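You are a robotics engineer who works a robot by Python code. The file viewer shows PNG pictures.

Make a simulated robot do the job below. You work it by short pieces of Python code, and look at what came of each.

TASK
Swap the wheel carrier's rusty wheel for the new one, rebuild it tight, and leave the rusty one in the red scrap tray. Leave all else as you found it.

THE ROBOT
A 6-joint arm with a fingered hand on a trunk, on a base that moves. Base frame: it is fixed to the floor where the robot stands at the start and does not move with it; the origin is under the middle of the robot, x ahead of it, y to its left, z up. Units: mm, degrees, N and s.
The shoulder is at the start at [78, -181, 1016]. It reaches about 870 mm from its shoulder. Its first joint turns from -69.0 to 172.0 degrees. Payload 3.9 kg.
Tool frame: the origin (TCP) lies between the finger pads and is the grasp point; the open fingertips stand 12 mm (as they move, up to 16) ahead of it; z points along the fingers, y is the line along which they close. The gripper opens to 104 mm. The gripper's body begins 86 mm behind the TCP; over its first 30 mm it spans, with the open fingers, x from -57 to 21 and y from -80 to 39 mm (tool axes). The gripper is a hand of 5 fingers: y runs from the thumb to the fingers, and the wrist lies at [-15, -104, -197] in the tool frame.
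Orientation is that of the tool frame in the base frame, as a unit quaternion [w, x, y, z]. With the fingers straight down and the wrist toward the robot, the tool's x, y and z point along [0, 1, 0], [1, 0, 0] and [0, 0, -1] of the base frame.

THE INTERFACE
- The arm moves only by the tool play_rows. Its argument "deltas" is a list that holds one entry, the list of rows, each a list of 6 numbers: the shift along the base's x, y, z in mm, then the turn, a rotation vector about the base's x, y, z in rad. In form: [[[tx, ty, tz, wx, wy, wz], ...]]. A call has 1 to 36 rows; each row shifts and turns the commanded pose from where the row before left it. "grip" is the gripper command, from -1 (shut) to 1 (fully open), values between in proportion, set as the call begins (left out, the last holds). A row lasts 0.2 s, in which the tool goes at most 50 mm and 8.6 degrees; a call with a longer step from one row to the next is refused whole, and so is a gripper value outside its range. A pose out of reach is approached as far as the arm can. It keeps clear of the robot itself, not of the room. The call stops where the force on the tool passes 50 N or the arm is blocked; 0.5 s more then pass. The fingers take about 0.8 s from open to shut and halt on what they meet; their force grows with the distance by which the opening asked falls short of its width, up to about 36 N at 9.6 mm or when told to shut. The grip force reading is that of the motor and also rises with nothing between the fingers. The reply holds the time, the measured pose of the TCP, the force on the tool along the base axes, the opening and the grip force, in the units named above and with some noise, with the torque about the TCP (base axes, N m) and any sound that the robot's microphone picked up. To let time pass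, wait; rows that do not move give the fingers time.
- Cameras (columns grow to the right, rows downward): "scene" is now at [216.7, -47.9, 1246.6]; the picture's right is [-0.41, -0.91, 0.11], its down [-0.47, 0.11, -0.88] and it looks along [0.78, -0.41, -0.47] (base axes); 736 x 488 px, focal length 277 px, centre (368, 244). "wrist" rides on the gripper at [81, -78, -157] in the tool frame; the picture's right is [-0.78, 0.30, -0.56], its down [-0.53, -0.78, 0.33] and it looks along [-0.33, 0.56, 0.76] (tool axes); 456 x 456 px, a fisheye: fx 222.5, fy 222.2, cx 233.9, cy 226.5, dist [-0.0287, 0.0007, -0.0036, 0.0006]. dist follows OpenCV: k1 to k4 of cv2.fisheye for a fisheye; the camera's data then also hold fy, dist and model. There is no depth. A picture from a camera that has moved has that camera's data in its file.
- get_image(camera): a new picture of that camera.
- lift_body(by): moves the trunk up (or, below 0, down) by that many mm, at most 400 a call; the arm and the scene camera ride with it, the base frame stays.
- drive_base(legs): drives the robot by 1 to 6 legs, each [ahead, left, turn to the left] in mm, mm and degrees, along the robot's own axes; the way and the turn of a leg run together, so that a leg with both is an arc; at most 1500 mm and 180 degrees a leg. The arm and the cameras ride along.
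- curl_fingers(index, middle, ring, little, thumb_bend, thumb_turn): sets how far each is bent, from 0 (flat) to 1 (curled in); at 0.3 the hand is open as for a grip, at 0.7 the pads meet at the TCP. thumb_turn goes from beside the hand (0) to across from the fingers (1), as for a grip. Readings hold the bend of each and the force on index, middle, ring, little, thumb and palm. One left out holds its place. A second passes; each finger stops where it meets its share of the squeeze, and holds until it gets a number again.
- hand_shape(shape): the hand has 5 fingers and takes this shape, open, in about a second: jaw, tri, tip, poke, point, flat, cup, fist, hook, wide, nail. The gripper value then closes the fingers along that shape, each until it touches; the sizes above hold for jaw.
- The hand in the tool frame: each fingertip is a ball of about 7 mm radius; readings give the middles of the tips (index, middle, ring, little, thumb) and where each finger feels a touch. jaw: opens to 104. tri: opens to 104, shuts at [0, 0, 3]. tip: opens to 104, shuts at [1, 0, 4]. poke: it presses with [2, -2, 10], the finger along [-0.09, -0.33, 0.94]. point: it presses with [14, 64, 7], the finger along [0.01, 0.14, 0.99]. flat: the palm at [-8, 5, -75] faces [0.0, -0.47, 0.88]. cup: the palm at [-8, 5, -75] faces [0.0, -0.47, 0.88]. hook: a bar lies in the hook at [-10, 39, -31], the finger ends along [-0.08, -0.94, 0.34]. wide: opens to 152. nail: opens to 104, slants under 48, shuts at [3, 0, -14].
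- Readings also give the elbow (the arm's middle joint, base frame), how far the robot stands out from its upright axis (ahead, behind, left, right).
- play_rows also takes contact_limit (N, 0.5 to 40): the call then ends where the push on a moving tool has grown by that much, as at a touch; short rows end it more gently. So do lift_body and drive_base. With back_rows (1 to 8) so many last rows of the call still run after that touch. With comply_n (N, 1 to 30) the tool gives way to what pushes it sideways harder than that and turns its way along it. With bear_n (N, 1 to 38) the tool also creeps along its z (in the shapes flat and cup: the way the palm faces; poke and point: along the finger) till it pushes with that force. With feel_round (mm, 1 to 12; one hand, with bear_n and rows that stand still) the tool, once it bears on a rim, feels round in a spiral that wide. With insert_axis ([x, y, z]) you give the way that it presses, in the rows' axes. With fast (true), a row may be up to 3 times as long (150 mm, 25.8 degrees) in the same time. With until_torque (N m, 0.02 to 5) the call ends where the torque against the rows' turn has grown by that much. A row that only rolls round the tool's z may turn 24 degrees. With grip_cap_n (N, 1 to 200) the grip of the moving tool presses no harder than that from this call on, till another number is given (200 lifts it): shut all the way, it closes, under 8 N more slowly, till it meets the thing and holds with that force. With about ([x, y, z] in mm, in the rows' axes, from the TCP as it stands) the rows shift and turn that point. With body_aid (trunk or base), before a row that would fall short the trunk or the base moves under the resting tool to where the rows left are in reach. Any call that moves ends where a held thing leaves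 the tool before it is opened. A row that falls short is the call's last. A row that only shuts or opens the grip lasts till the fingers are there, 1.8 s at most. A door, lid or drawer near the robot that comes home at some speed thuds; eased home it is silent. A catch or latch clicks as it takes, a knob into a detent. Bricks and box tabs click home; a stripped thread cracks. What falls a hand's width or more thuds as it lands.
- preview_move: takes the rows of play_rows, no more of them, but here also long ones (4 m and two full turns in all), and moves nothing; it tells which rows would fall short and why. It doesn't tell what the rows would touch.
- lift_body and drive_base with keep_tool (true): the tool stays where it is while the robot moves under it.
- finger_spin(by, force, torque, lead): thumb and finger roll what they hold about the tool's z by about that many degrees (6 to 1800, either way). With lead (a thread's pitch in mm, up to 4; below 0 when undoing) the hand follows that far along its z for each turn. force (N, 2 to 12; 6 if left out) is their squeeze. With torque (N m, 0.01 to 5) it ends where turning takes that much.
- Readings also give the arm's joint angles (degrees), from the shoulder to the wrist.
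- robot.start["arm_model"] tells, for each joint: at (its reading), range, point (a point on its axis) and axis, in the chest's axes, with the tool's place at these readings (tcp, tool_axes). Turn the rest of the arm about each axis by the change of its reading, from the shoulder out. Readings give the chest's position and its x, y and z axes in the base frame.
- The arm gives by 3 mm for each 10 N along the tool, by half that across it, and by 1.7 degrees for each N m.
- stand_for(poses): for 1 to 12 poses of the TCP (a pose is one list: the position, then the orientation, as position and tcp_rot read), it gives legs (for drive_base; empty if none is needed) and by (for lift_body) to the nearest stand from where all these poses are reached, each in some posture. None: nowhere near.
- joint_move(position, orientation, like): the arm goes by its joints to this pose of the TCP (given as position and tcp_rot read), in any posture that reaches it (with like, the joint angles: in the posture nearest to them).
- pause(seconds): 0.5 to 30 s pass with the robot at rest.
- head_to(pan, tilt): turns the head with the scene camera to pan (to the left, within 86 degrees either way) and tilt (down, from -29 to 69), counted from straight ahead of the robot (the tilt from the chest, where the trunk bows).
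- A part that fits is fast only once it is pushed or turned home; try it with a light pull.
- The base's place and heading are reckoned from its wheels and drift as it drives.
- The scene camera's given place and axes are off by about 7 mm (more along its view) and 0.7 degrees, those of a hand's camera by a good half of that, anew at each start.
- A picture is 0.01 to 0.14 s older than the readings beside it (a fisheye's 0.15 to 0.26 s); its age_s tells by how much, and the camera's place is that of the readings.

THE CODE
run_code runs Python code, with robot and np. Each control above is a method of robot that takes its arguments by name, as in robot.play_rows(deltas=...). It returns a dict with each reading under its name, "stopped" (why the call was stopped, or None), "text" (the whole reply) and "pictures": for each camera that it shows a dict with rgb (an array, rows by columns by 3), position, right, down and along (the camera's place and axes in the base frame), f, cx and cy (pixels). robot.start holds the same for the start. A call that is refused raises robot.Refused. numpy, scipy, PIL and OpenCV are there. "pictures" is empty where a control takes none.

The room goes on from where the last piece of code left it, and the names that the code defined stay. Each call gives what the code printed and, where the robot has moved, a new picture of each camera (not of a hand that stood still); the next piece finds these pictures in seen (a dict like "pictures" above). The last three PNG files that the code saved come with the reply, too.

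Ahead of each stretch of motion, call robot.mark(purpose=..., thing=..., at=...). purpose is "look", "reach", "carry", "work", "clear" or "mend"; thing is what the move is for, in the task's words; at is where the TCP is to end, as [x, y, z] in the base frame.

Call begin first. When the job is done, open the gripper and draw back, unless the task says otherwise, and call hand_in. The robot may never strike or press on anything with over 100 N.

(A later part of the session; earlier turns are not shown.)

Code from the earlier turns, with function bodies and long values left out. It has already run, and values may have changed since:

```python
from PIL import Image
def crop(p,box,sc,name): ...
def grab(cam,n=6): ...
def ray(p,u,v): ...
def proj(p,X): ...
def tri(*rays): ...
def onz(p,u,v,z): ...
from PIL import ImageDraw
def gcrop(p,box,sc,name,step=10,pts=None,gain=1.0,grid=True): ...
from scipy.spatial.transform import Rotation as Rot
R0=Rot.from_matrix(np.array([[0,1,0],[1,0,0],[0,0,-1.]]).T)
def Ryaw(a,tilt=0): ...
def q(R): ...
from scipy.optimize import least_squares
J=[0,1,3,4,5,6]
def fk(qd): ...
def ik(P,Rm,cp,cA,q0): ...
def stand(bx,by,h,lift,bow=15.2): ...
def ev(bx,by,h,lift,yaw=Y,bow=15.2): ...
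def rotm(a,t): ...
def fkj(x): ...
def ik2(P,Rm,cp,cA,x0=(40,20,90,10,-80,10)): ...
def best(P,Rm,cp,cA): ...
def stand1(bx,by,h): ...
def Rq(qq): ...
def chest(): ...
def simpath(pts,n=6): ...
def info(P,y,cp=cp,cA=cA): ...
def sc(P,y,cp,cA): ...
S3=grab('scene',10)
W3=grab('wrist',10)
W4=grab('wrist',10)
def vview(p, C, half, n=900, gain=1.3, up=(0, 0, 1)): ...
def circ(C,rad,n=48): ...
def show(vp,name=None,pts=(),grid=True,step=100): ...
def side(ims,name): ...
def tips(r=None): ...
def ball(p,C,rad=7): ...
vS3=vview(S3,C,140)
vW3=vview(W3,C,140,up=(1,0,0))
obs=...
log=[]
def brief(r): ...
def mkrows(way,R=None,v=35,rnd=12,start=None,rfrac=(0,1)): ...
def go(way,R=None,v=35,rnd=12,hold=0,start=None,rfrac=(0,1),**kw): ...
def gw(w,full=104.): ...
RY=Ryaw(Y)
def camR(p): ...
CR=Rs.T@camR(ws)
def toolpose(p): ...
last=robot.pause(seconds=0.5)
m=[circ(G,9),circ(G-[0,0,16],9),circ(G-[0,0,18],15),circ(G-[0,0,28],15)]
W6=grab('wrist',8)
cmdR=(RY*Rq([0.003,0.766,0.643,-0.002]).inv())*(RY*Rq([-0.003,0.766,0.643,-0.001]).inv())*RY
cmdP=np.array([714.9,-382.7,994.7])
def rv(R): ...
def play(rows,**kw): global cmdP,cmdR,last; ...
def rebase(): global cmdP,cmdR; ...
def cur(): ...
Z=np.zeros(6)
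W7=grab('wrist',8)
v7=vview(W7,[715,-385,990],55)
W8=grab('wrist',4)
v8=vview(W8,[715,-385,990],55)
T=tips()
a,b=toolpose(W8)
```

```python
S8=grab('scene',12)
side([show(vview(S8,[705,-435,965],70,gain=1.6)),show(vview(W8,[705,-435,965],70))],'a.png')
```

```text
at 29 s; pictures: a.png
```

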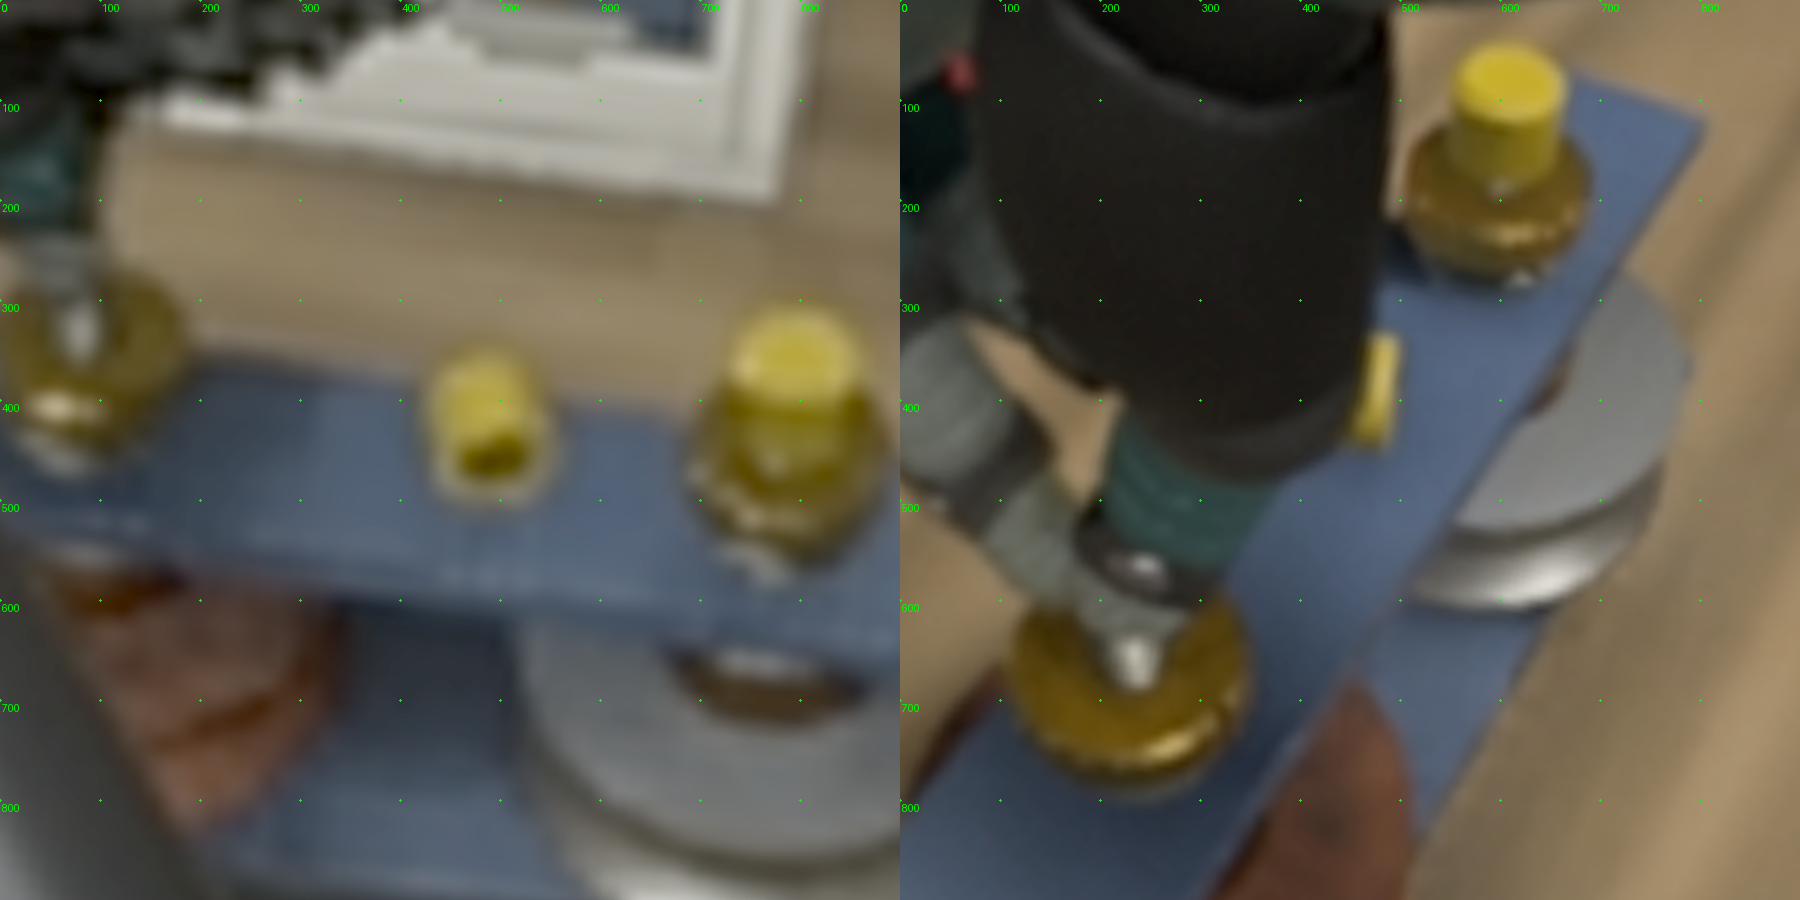

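```python
cp,cA=chest()
def Rt(yaw,roll): # roll>0: tool +x side goes down
    return Ryaw(yaw)*Rot.from_euler('y',-roll,degrees=True)
print(Rt(104,-45).as_matrix().round(2))
def info2(P,R,x0=None):
    x,m,el=best(P,R.as_matrix(),cp,cA) if x0 is None else ik2(P,R.as_matrix(),cp,cA,x0)
    return x.round(0),round(m),round(np.linalg.svd(fkj(x)[2])[1][-1]),el.round(0)
for yaw in(80,90,104):
    for a in(0,20,30,45,60): print(yaw,a,info2([708,-452,970],Rt(yaw,-a)),info2([708,-452,1020],Rt(yaw,-a))[:3])
for yaw in(-10,20,50,80,104):
    for a in(45,55): print('place',yaw,a,info2([620,-330,862],Rt(yaw,a)))
```

```text
[[-0.69 -0.24 -0.69]
 [-0.17  0.97 -0.17]
 [ 0.71  0.   -0.71]]
80 0 (array([ 15.,  44.,  94.,  67., -79., -37.]), 36, 90, array([ 427., -698., 1113.])) (array([ 18.,  48.,  99.,  71., -82., -32.]), 33, 80)
80 20 (array([ 30.,  40.,  72.,  76., -94., -40.]), 21, 75, array([ 464., -647., 1131.])) (array([ 32.,  43.,  78.,  79., -97., -34.]), 18, 77)
80 30 (array([  40.,   37.,   55.,   75., -101.,  -43.]), 14, 53, array([ 487., -615., 1151.])) (array([  39.,   40.,   64.,   80., -104.,  -35.]), 11, 63)
80 45 (array([  52.,   34.,   32.,   72., -111.,  -47.]), -50, 16, array([ 529., -552., 1237.])) (array([  63.,   35.,   20.,   66., -111.,  -50.]), -50, 3)
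80 60 (array([  51.,   33.,   31.,   80., -125.,  -39.]), -50, 14, array([ 526., -547., 1228.])) (array([  53.,   35.,   35.,   83., -125.,  -32.]), -50, 20)
90 0 (array([ 20.,  42.,  89.,  71., -85., -49.]), 30, 89, array([ 438., -683., 1116.])) (array([ 22.,  46.,  94.,  74., -89., -43.]), 26, 83)
90 20 (array([  37.,   36.,   63.,   72., -102.,  -51.]), 13, 64, array([ 479., -617., 1141.])) (array([  38.,   39.,   70.,   76., -106.,  -44.]), 9, 70)
90 30 (array([  50.,   33.,   39.,   66., -108.,  -58.]), 7, 28, array([ 508., -573., 1182.])) (array([  48.,   36.,   52.,   72., -112.,  -47.]), 3, 47)
90 45 (array([  55.,   31.,   30.,   65., -120.,  -56.]), -50, 13, array([ 530., -533., 1245.])) (array([  59.,   32.,   31.,   67., -122.,  -51.]), -50, 14)
90 60 (array([  55.,   29.,   26.,   66., -132.,  -52.]), -50, 6, array([ 529., -526., 1244.])) (array([  58.,   31.,   28.,   69., -135.,  -45.]), -50, 9)
104 0 (array([ 26.,  40.,  82.,  72., -95., -64.]), 20, 85, array([ 453., -655., 1121.])) (array([ 29.,  43.,  86.,  76., -99., -58.]), 16, 84)
104 20 (array([  47.,   32.,   49.,   63., -111.,  -68.]), 4, 43, array([ 499., -572., 1167.])) (array([  47.,   34.,   57.,   68., -116.,  -60.]), -1, 54)
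104 30 (array([  55.,   29.,   34.,   57., -117.,  -71.]), -50, 20, array([ 528., -523., 1243.])) (array([  67.,   29.,   21.,   51., -116.,  -73.]), -1, 0)
104 45 (array([  58.,   26.,   28.,   52., -129.,  -70.]), -50, 10, array([ 528., -508., 1252.])) (array([  61.,   27.,   29.,   54., -132.,  -65.]), -50, 11)
104 60 (array([  58.,   25.,   24.,   49., -138.,  -68.]), -50, 5, array([ 526., -501., 1250.])) (array([  61.,   26.,   26.,   50., -143.,  -65.]), -50, 6)
place -10 45 (array([ 33., -14.,  38., -66., -90.,  52.]), 9, 69, array([ 324., -389., 1084.]))
place -10 55 (array([ 45., -14.,  12., -67., -92.,  61.]), 9, 21, array([ 362., -361., 1130.]))
place 20 45 (array([ 14., -16.,  66., -72., -67.,  25.]), 7, 106, array([ 243., -438., 1035.]))
place 20 55 (array([ 17., -16.,  57., -82., -69.,  30.]), 7, 95, array([ 252., -429., 1040.]))
place 50 45 (array([  2., -14.,  86., -54., -44.,  -8.]), 9, 81, array([ 193., -487., 1016.]))
place 50 55 (array([  1., -14.,  79., -73., -40.,   4.]), 9, 73, array([ 190., -490., 1016.]))
place 80 45 (array([ -4.,  -6., 101.,  -6., -41., -59.]), 17, 108, array([ 196., -546., 1006.]))
place 80 55 (array([ -7.,  -9.,  97., -17., -28., -58.]), 14, 70, array([ 175., -543., 1008.]))
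place 104 45 (array([ -5.,   9., 106.,  32., -49., -86.]), 32, 111, array([ 246., -615., 1008.]))
place 104 55 (array([ -9.,   7., 106.,  32., -38., -95.]), 30, 98, array([ 223., -620., 1007.]))
at 29 s; pictures: none, as the robot has not moved
```

```python
def chk(rows,every=3):
    x=np.array(last['joint angles'])[J];cp,cA=chest();P,R=cur();worst=99;ws=999
    for i,d in enumerate(rows):
        P=P+d[:3];R=Rot.from_rotvec(d[3:])*R;x,m_,el=ik2(P,R.as_matrix(),cp,cA,x);sv=np.linalg.svd(fkj(x)[2])[1][-1]
        worst=min(worst,m_);ws=min(ws,sv)
        if every and i%every==0:print(P.round(0),x.round(0),round(m_),round(sv))
    print('rows',len(rows),'margin',round(worst),'sv',round(ws),'end',x.round(0));return worst,ws
for yaw in(50,65,80):
    for P in([615,-350,860],[600,-450,860]):print(yaw,P,info2(P,Rt(yaw,62)))
Rg=Rt(100,-15)
Pg=np.array([707,-450,968.]);pre=Pg-Rg.apply([0,0,55])
rows=mkrows([[715,-386,1028],pre+[0,0,4]],Rg,v=30,rfrac=(.15,1))
w,sv=chk(rows)
print(robot.preview_move(deltas=[[[float(v) for v in x] for x in rows]])['text'])
```

```text
50 [615, -350, 860] (array([ -2., -12.,  78., -85., -39.,  13.]), 11, 74, array([ 183., -509., 1012.]))
50 [600, -450, 860] (array([-15.,  -4.,  91., -75., -36.,  11.]), 19, 67, array([ 156., -593., 1009.]))
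65 [615, -350, 860] (array([ -8.,  -9.,  85., -73., -24.,  -1.]), 14, 43, array([ 170., -545., 1008.]))
65 [600, -450, 860] (array([-20.,   2.,  96., -65., -23.,   3.]), 25, 38, array([ 153., -640., 1016.]))
80 [615, -350, 860] (array([-11.,  -7.,  94., -30., -16., -47.]), 16, 31, array([ 162., -564., 1008.]))
80 [600, -450, 860] (array([-24.,   8., 100., -37., -12., -25.]), 31, 14, array([ 157., -675., 1025.]))
[ 715. -385. 1000.] [ 25.   6.  95. -20. -92.  41.] 23 136
[ 715. -385. 1005.] [ 25.   6.  95. -20. -93.  41.] 22 135
[ 715. -386. 1014.] [ 25.   8.  98. -15. -94.  37.] 21 130
[ 715. -390. 1025.] [ 24.  15. 102.  -1. -94.  28.] 21 117
[ 717. -403. 1027.] [ 22.  26. 105.  24. -91.  18.] 24 102
[ 718. -417. 1027.] [ 22.  37. 100.  48. -87.   2.] 28 94
[ 719. -430. 1026.] [ 28.  40.  89.  65. -91. -21.] 24 89
[ 720. -440. 1025.] [  36.   39.   76.   71. -102.  -41.] 13 79
[ 721. -446. 1025.] [  43.   36.   66.   70. -109.  -54.] 6 67
rows 27 margin 4 sv 63 end [  44.   36.   64.   69. -111.  -57.]
every row is in reach
fingertips at the last pose, as now bent (base frame): [[717.0, -443.0, 1022.0], [743.0, -449.0, 1072.0], [760.0, -449.0, 1075.0], [773.0, -448.0, 1078.0], [721.0, -453.0, 1022.0]]
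at 29 s; pictures: scene, wrist
```

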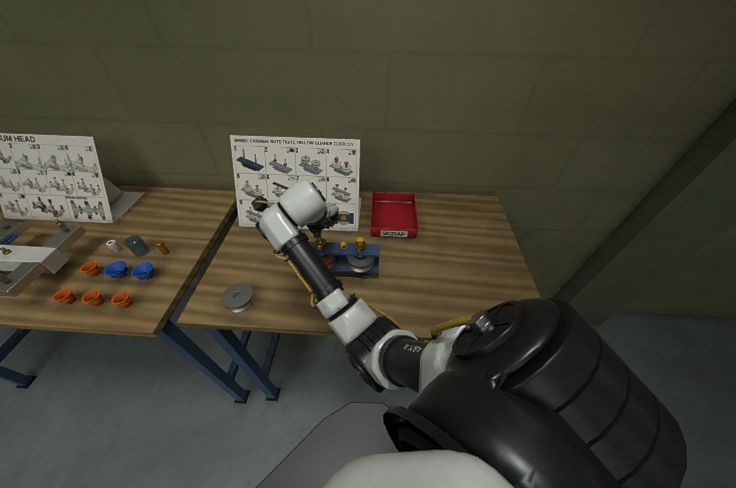

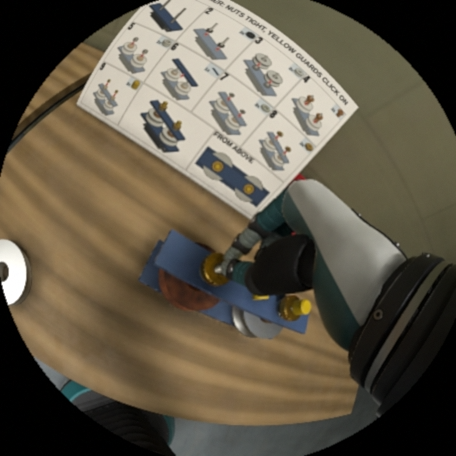

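```python
robot.mark(purpose="mend",thing="left yellow guard",at=[707,-450,968])
go([[715,-386,1026],[714,-425,1026]],Rt(35,0),v=30,rfrac=(.2,1),grip=gw(36),hold=1)
W9=grab('wrist',8)
go(pre,Rg,hold=2);print(last['fingertips'])
W10=grab('wrist',8);S10=grab('scene',8)
v9=vview(W9,[707,-450,968],70);v10=vview(W10,[707,-450,968],70)
side([show(v9),show(v10)],'a.png')
```

```text
t 31.8 pos [713.8, -427.5, 1026.9] rot [-0.1  0.2 34.7] F [-0.4, -0.3, -0.5] T [0.01, -0.02, 0.0] w 35.8 gf 0.0 ff [0.0, 0.0, 0.1, 0.0, 0.1, 0.0] stop None
   | joints allow a turn about the tool's z of: [90.0, -90.0]
   cmd [ 714. -425. 1026.] [ 0.  0. 35.]
t 35.5 pos [721.0, -448.8, 1021.2] rot [11.  13.  99.5] F [0.1, -0.5, -0.3] T [-0.01, -0.01, 0.02] w 35.8 gf 0.1 ff [0.0, 0.0, 0.0, 0.0, 0.0, 0.1] stop None
   | mean force: [-0.07, -0.15, -0.01]
   | joints allow a turn about the tool's z of: [140.0, 0.0]
   cmd [ 721.  -447.5 1021.1] [10.98 13.08 99.36]
[[0.0, 24.4, 3.6], [-9.0, -5.2, -48.6], [-25.1, -7.1, -55.3], [-36.2, -7.5, -61.6], [-0.3, -25.5, 3.2]]
at 36 s; pictures: scene, wrist, a.png
```

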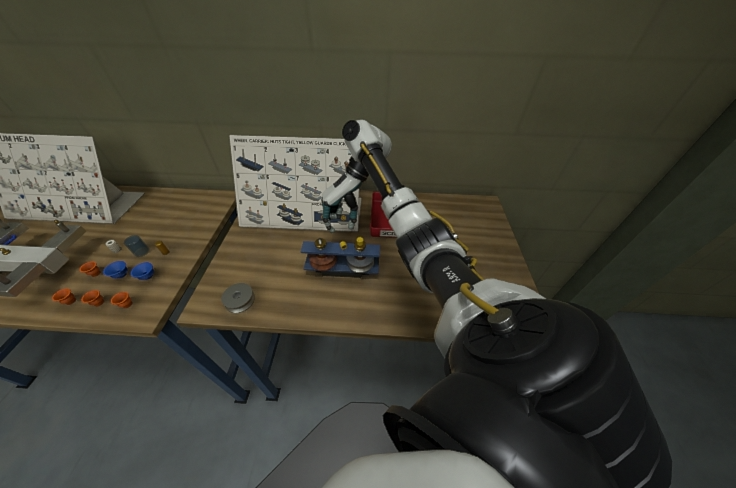

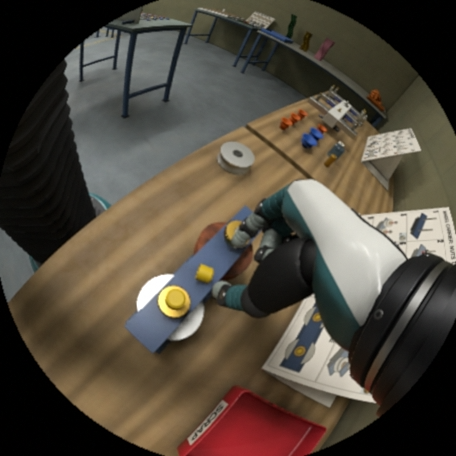

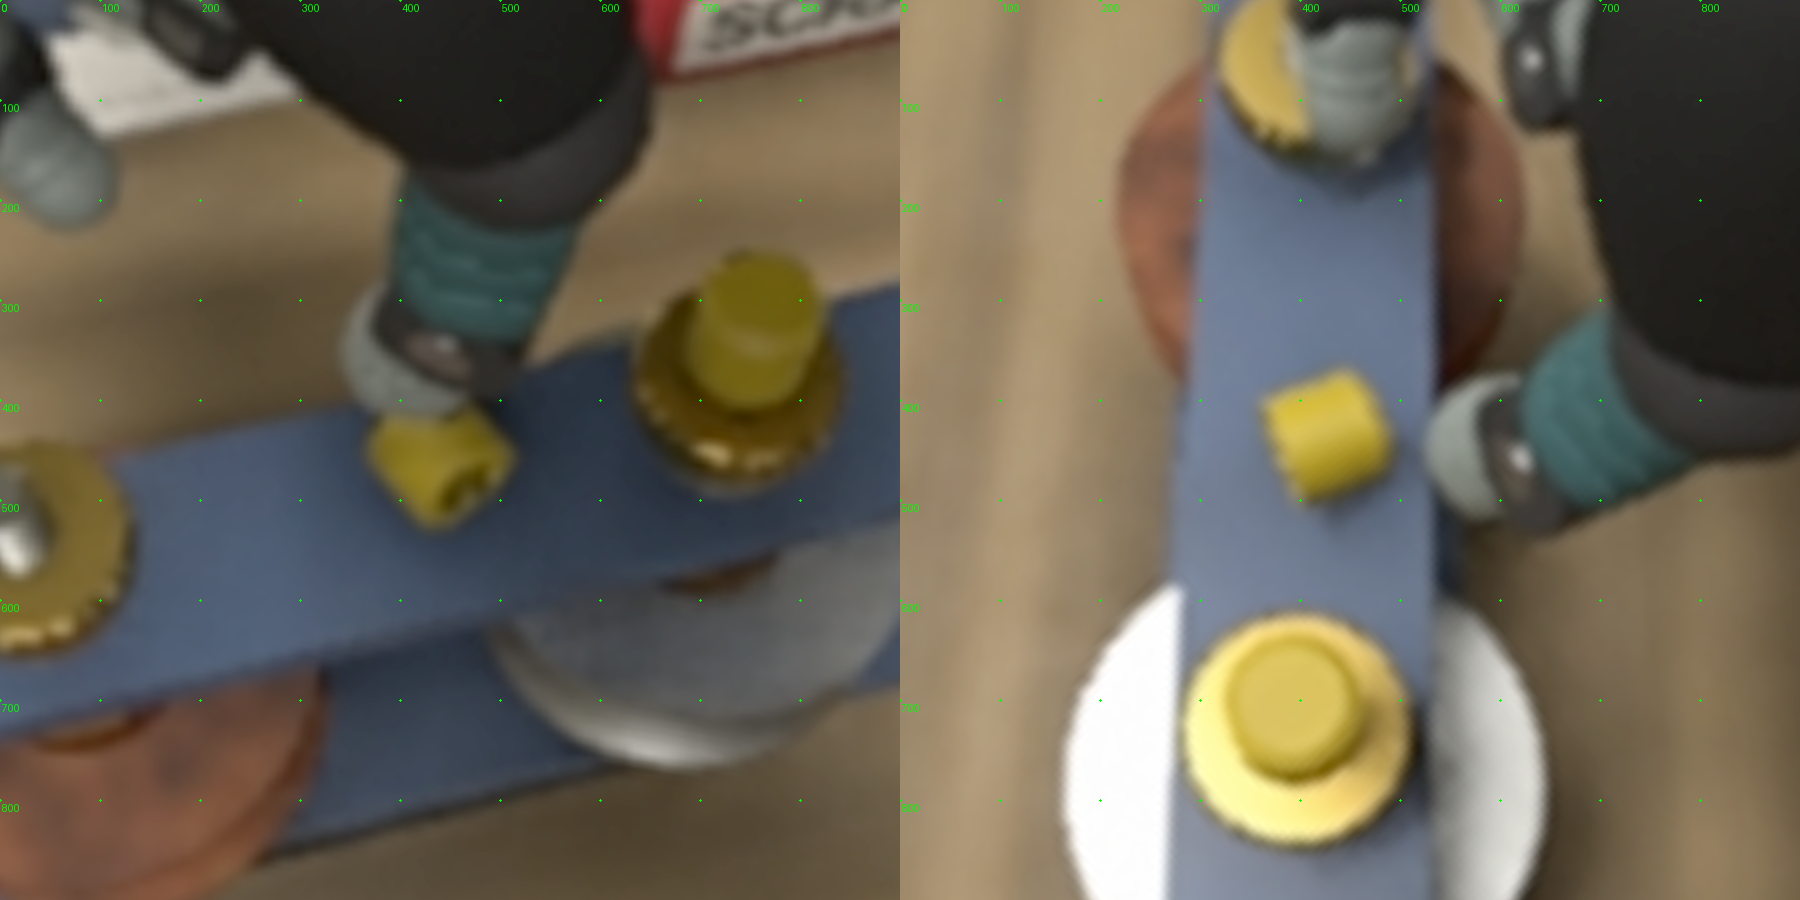

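```python
feat={'capL':[715.5,-385,996],'capR':[698,-492,996],'topBL':[744,-334,958],'topFL':[704,-328,958],'topFR':[669,-544,958],'topBR':[709,-550,958],'new':[630,-145,882],'sheetBR':[871,-497,858]}
views={'W4':W4,'W6':W6,'W8':W8,'W9':W9,'W10':W10}
crops={}
def montage(items,name,half=16,n=240,cols=6):
    ims=[]
    for lab,p,C in items:
        vp=vview(p,C,half,n=n);crops[lab]=vp
        im=Image.fromarray(vp['rgb']);d=ImageDraw.Draw(im)
        for u in range(0,n,40):
            for v in range(0,n,40): d.ellipse([u-1,v-1,u+1,v+1],fill=(0,255,0))
        d.ellipse([n/2-2,n/2-2,n/2+2,n/2+2],fill=(255,0,255));d.text((3,3),lab,fill=(255,0,0));ims.append(im)
    o=Image.new('RGB',(cols*(n+10),-(-len(ims)//cols)*(n+10)))
    for i,im in enumerate(ims):o.paste(im,((i%cols)*(n+10),(i//cols)*(n+10)))
    o.save(name)
it=[(f+'@'+v,p,C) for f,C in feat.items() for v,p in views.items()]
montage(it[:20],'a.png',cols=5);montage(it[20:],'b.png',cols=5)
```

```text
at 36 s; pictures: a.png, b.png
```

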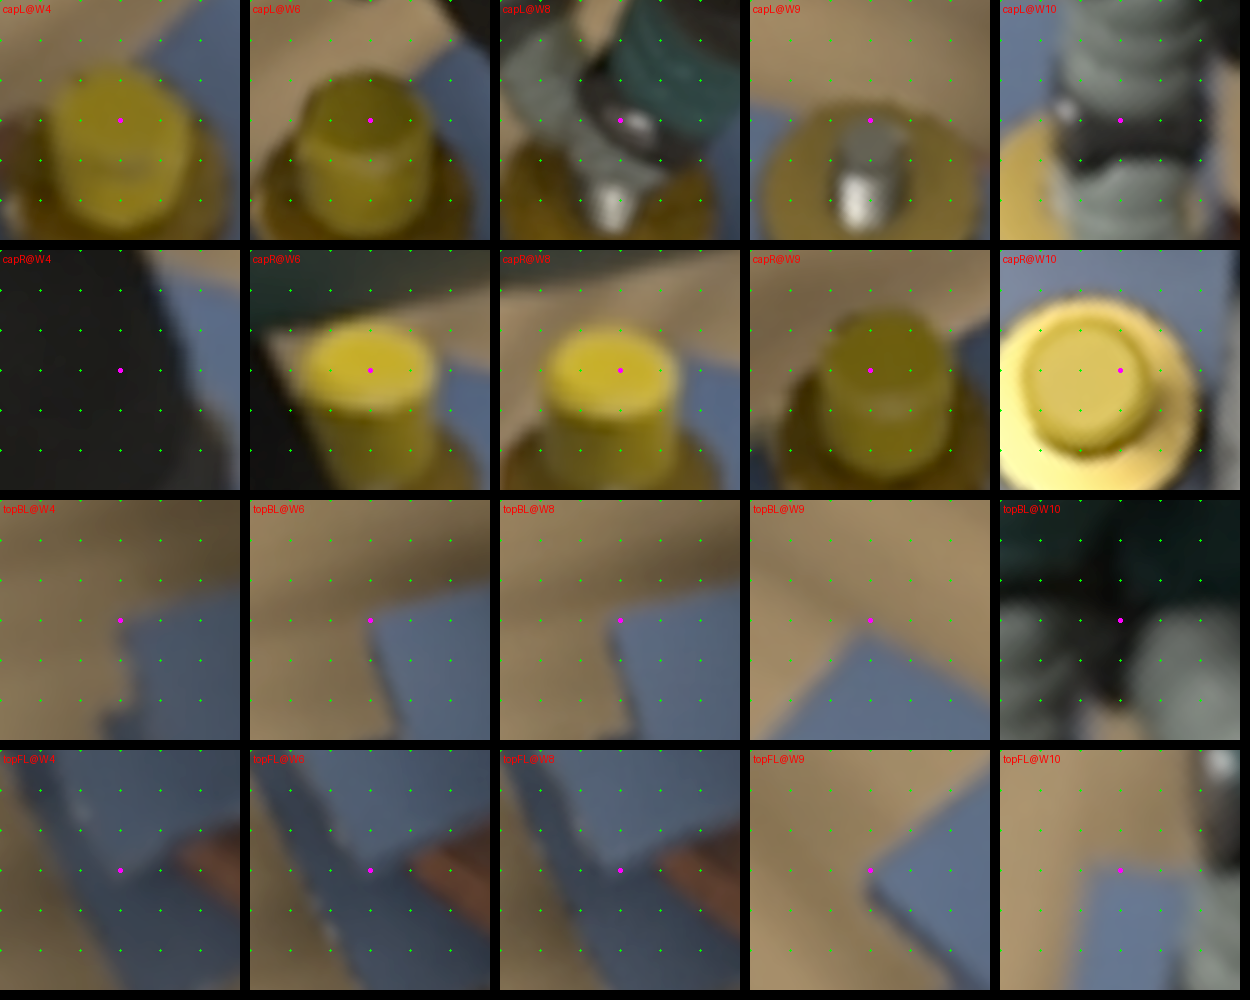

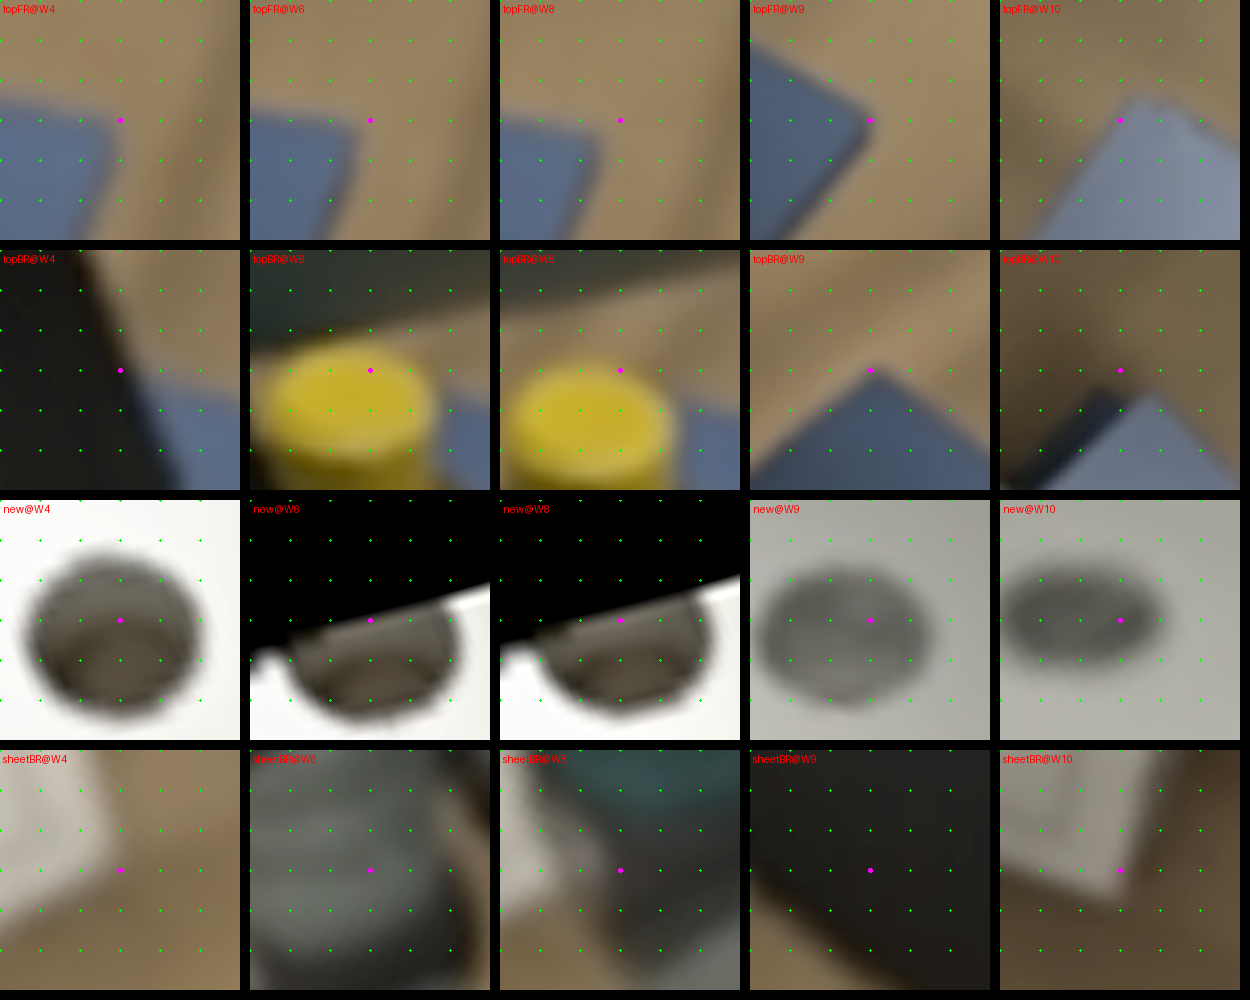

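```python
mk={'capL@W4':(120,120),'capL@W6':(117,122),'capR@W6':(121,116),'capR@W8':(112,122),'capR@W9':(138,113),'capR@W10':(84,130),
'topBL@W4':(117,117),'topBL@W6':(119,114),'topBL@W8':(110,116),'topBL@W9':(113,122),
'topFL@W4':(120,122),'topFL@W6':(117,121),'topFL@W8':(111,121),'topFL@W9':(115,121),'topFL@W10':(91,108),
'topFR@W4':(123,116),'topFR@W6':(113,119),'topFR@W8':(104,129),'topFR@W9':(128,115),'topFR@W10':(138,88),
'topBR@W9':(129,114),'topBR@W10':(148,140),'new@W4':(114,136),'new@W9':(96,138),'new@W10':(80,116),'sheetBR@W4':(124,117),'sheetBR@W10':(121,157)}
OB=[] # feature, view, direction in raw camera axes, sigma(rad)
VW=dict(views,W3=W3,S3=S3)
def addob(f,v,vp,u,w_,sig=.003):
    o,d=ray(vp,u,w_);OB.append((f,v,camR(VW[v]).T@d,sig))
for k,(u,w_) in mk.items():
    f,v=k.split('@');addob(f,v,crops[k],u,w_,.0035 if f.startswith(('top','sheet')) else .002)
for f,o in obs.items():
    if f in feat:
        for vp,u,w_ in o:
            if vp is vS3:addob(f,'S3',vp,u,w_,.002)
            if vp is vW3:addob(f,'W3',vp,u,w_,.0025)
def bundle(extra=None,verbose=True):
    fs=sorted({o[0] for o in OB});vs=sorted({o[1] for o in OB})
    x0=np.r_[np.zeros(12),np.zeros(6*len(vs)),np.concatenate([feat[f] for f in fs])]
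    def unpack(x):
        return x[:6],x[6:12],{v:x[12+6*i:18+6*i] for i,v in enumerate(vs)},{f:x[12+6*len(vs)+3*i:][:3] for i,f in enumerate(fs)}
    def res(x):
        ew,es,ev,P=unpack(x);r=[ew/[2.5,2.5,3.5,.4,.4,.4],es/[4,4,7,.7,.7,.7]];cam={}
        for v in vs:
            e=(ew if v[0]=='W' else es)+ev[v];Rc=camR(VW[v])
            cam[v]=(VW[v]['position']+Rc@e[:3],Rc@Rot.from_rotvec(np.radians(e[3:])).as_matrix());r.append(ev[v]/[.4,.4,.4,.1,.1,.1])
        for f,v,d,sg in OB:
            o,Rc=cam[v];a=Rc.T@(P[f]-o);a/=np.linalg.norm(a);r.append((a-d)/sg)
        if extra:r.append(extra(P))
        return np.concatenate(r)
    so=least_squares(res,x0,loss='soft_l1',f_scale=2);ew,es,ev,P=unpack(so.x)
    sd=np.sqrt(np.diag(np.linalg.inv(so.jac.T@so.jac)))
    if verbose:
        print('cost',round(so.cost,1),'n',len(OB),'ew',ew.round(2),sd[:6].round(2),'tool axes',(CR@ew[:3]).round(1),'es',es.round(2))
        for i,f in enumerate(fs):print(f,P[f].round(1),sd[12+6*len(vs)+3*i:][:3].round(1))
    return ew,es,P
def ex1(P):
    zs=np.array([P[k][2] for k in('topBL','topFL','topFR','topBR')])
    c=sum(P[k] for k in('topBL','topFL','topFR','topBR'))/4
    return np.r_[(zs-zs.mean())/.3,(P['capL'][2]-P['capR'][2])/.3,((P['capL']+P['capR'])/2-c)[:2]/.7]
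EW,ES,PP=bundle(ex1)
print(np.linalg.norm(PP['capL']-PP['capR']),np.linalg.norm(PP['topFL']-PP['topFR']),np.linalg.norm(PP['topFL']-PP['topBL']),np.linalg.norm(PP['topFR']-PP['topBR']))
def cal(p):
    e=EW if p.get('model')=='fisheye' else ES;Rc=camR(p);o=dict(p);o['position']=p['position']+Rc@e[:3]
    R2=Rc@Rot.from_rotvec(np.radians(e[3:])).as_matrix();o['right'],o['down'],o['along']=R2.T;return o
```

```text
cost 11.2 n 41 ew [ 0.66  1.05 -2.49 -0.26  0.1   0.15] [1.54 1.51 2.23 0.19 0.15 0.26] tool axes [-0.2 -2.  -1.9] es [ 1.67 -0.82 -1.62 -0.1   0.48 -0.03]
capL [ 713.3 -385.9  996.3] [0.7 0.7 3. ]
capR [ 695.2 -495.7  996.3] [0.8 0.9 3. ]
new [ 627.2 -145.5  879.6] [1.6 2.7 4.5]
sheetBR [ 870.1 -501.6  856.3] [2.3 1.5 5.1]
topBL [ 742.8 -334.9  958.2] [0.9 0.8 3.2]
topBR [ 705.9 -553.3  958.2] [1.1 1.3 3.2]
topFL [ 702.2 -328.5  958.2] [0.8 0.8 3.2]
topFR [ 666.  -546.7  958.2] [1.1 1.3 3.2]
111.258179970354 221.1462014062837 41.10292792072452 40.482335612309036
at 36 s; pictures: none, as the robot has not moved
```

```python
c9,c10=cal(W9),cal(W10)
def lycyl(C,hd,L=17,rad=9):
    a=np.array([np.cos(np.radians(hd)),np.sin(np.radians(hd)),0]);b=np.array([-a[1],a[0],0]);t=np.linspace(0,2*np.pi,40,endpoint=False)
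    ring=rad*(np.cos(t)[:,None]*b+np.sin(t)[:,None]*np.array([0,0,1.]))
    return [np.array(C)-a*L/2+ring,np.array(C)+a*L/2+ring]
X=onz(v10,428,438,967);print(X)
Cg=np.array([704,-453,967.])
u9=vview(c9,Cg,25,n=600);u10=vview(c10,Cg,25,n=600,up=(1,0,0));uS=vview(cal(S10),Cg,25,n=600)
mm=lycyl(Cg,12)
side([show(u9,None,mm),show(u10,None,mm),show(uS,None,mm)],'a.png')
```

```text
[ 703.98655435 -447.26430542  967.        ]
at 36 s; pictures: a.png
```

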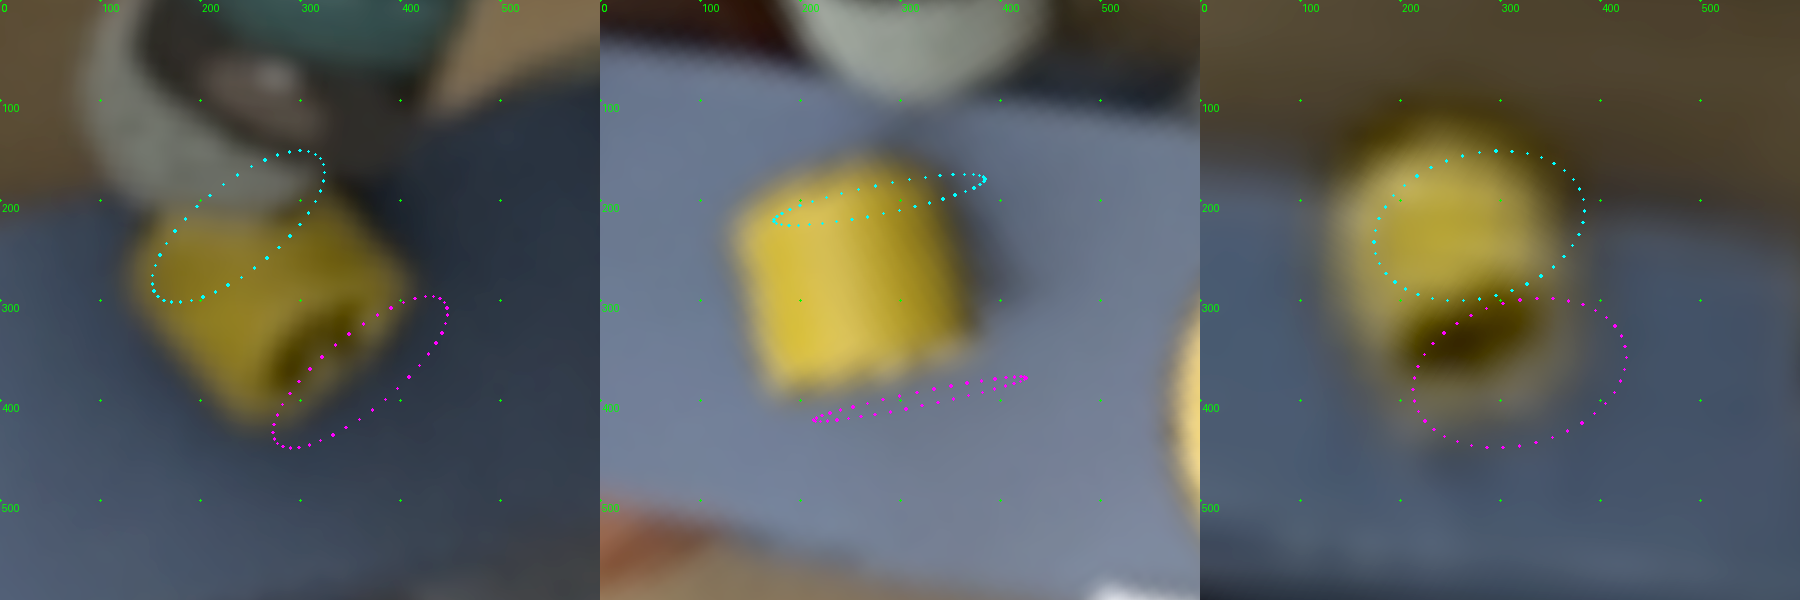

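```python
Cg,e=tri(ray(u9,268,283),ray(u10,251,271));print(Cg,e)
mm=lycyl(Cg,14,17.5,9)
side([show(u9,None,mm),show(u10,None,mm),show(uS,None,mm)],'a.png')
T=tips();P_,R_=toolpose(W10);Tt=P_+R_.apply(np.array(last['fingertips']))
side([show(vview(c10,P_,45),None,[ball(c10,Tt[0]),ball(c10,Tt[4])]),show(vview(cal(S10),P_,70,gain=1.8),None,[ball(S10,Tt[0]),ball(S10,Tt[4])])],'b.png')
```

```text
[ 705.74286341 -450.26466751  969.93494763] [0.7, 0.7]
at 36 s; pictures: a.png, b.png
```

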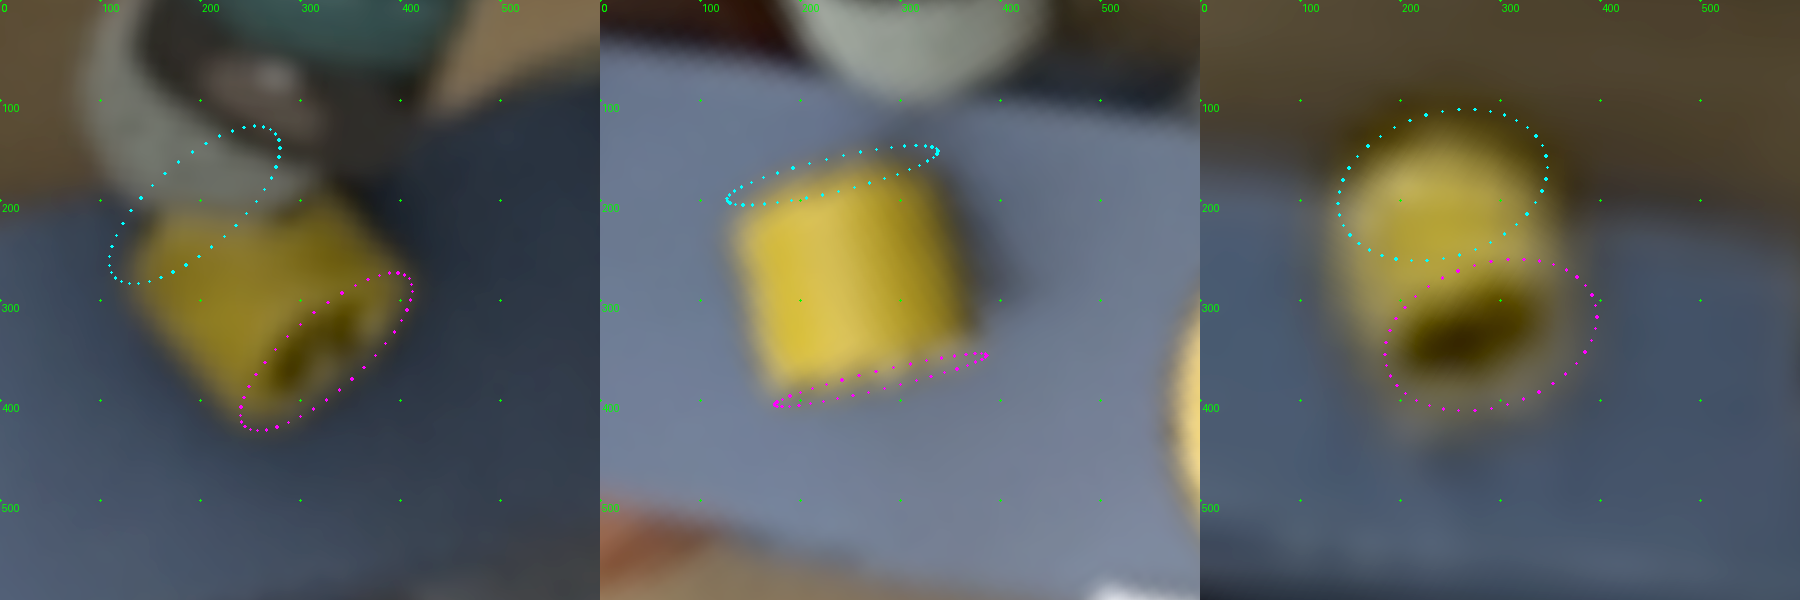

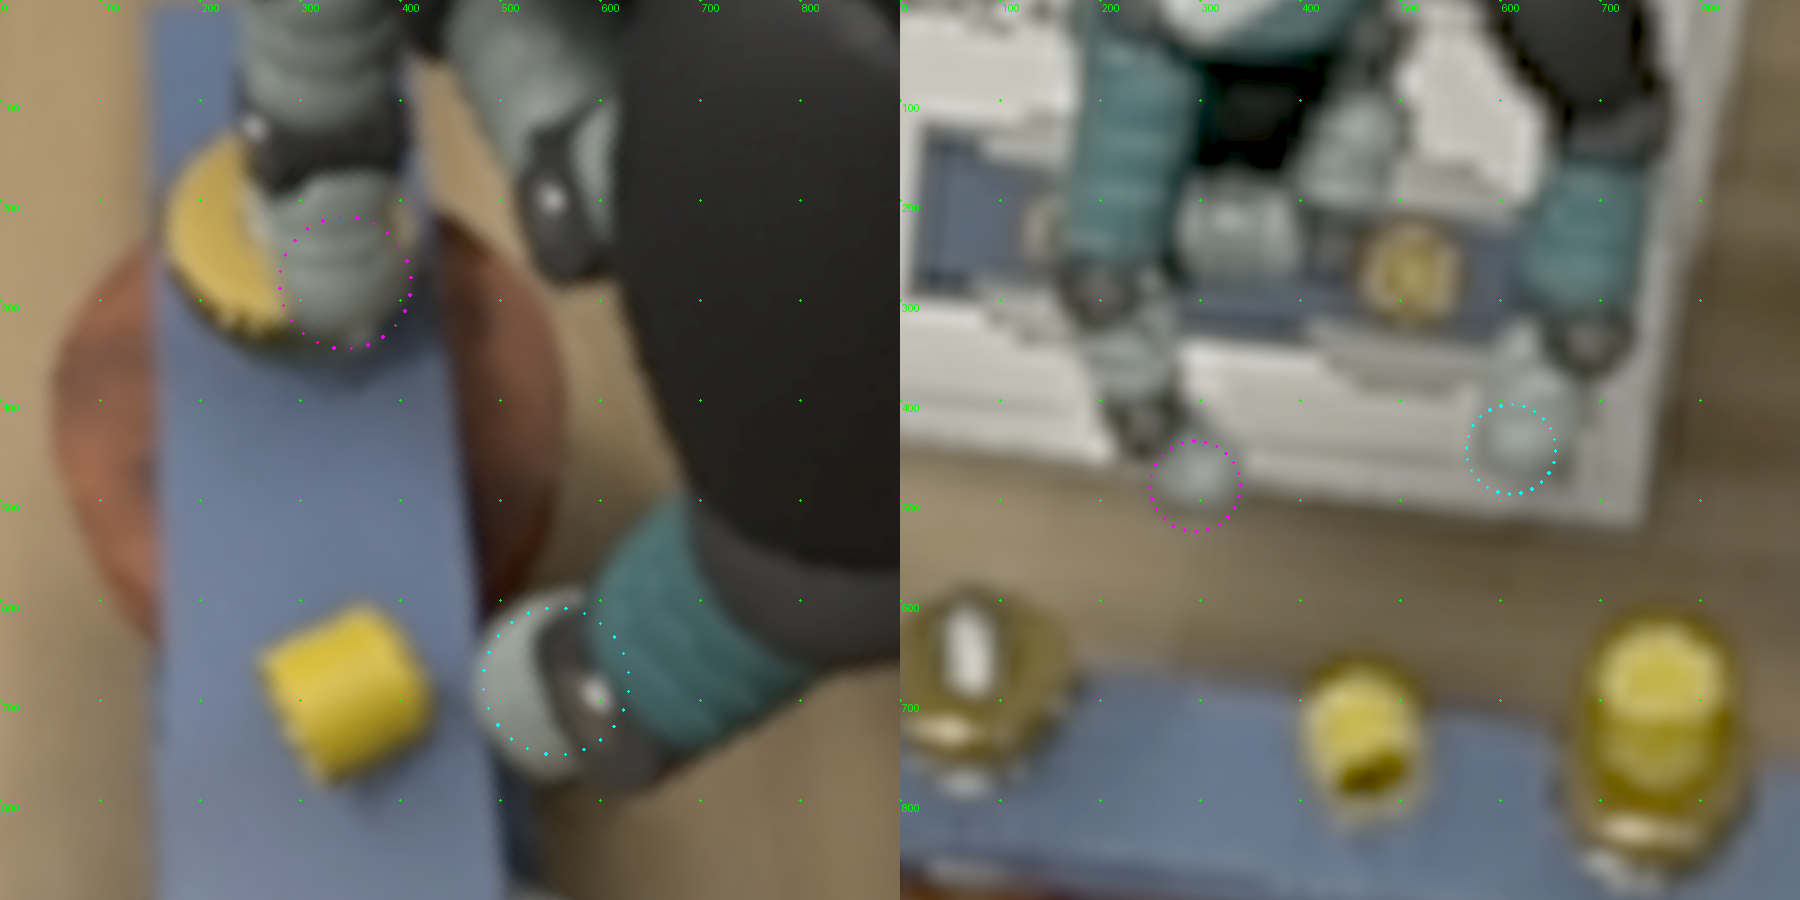

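```python
Cg=np.array([705.3,-450.4,968.7]);Rg=Rt(103,-14)
Pg=Cg-Rg.apply([0.4,-0.5,3.4])
go([Pg-Rg.apply([0,0,22])],Rg,v=20,grip=gw(30))
go(Pg,Rg,v=8,hold=2,contact_limit=3);print(last['fingertips'])
def look(n=6):
    global Wl,Pl,Rl,Tl
    w=grab('wrist',n);Pl,Rl=toolpose(w);Wl=cal(w);Wl['raw']=w;Tl=Pl+Rl.apply(np.array(last['fingertips']));print('   campose',Pl.round(1),rv(Rl));return Wl
look();Sl=cal(grab('scene',8))
mm=lycyl(Cg,15,16,9);bb=[ball(Wl,Tl[0]),ball(Wl,Tl[4])]
side([show(vview(Wl,Cg,40),None,mm+bb),show(vview(Sl,Cg,60,gain=1.6),None,mm+[ball(Sl,Tl[0]),ball(Sl,Tl[4])])],'a.png')
print('guard in tool',Rl.inv().apply(Cg-Pl).round(1))
```

```text
t 36.6 pos [710.4, -449.3, 992.7] rot [ 10.1  12.9 102.4] F [-0.3, -0.5, -0.5] T [-0.02, 0.01, 0.02] w 26.1 gf 0.1 ff [0.0, 0.1, 0.1, 0.0, 0.1, 0.1] stop None
   | joints allow a turn about the tool's z of: [150.0, -10.0]
   cmd [ 711.6 -448.4  993.2] [ 10.    12.58 102.42]
t 38.2 pos [705.9, -450.3, 972.3] rot [ 10.1  12.9 102.4] F [-0.4, -0.2, 0.5] T [0.01, 0.0, -0.02] w 28.0 gf 0.2 ff [0.0, 0.0, 0.0, 0.0, 0.0, 0.1] stop None
   | mean force: [-0.19, -0.08, 0.04]
   | joints allow a turn about the tool's z of: [160.0, -10.0]
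   cmd [ 706.4 -449.6  971.9] [ 10.    12.58 102.42]
[[0.2, 21.3, 4.0], [-8.2, -3.8, -46.8], [-25.1, -6.3, -55.5], [-37.1, -8.3, -61.8], [0.0, -22.3, 3.2]]
   campose [ 704.8 -450.   973.3] [  9.97  12.95 102.34]
guard in tool [-1.5 -0.5  4.4]
at 38 s; pictures: scene, wrist, a.png
```

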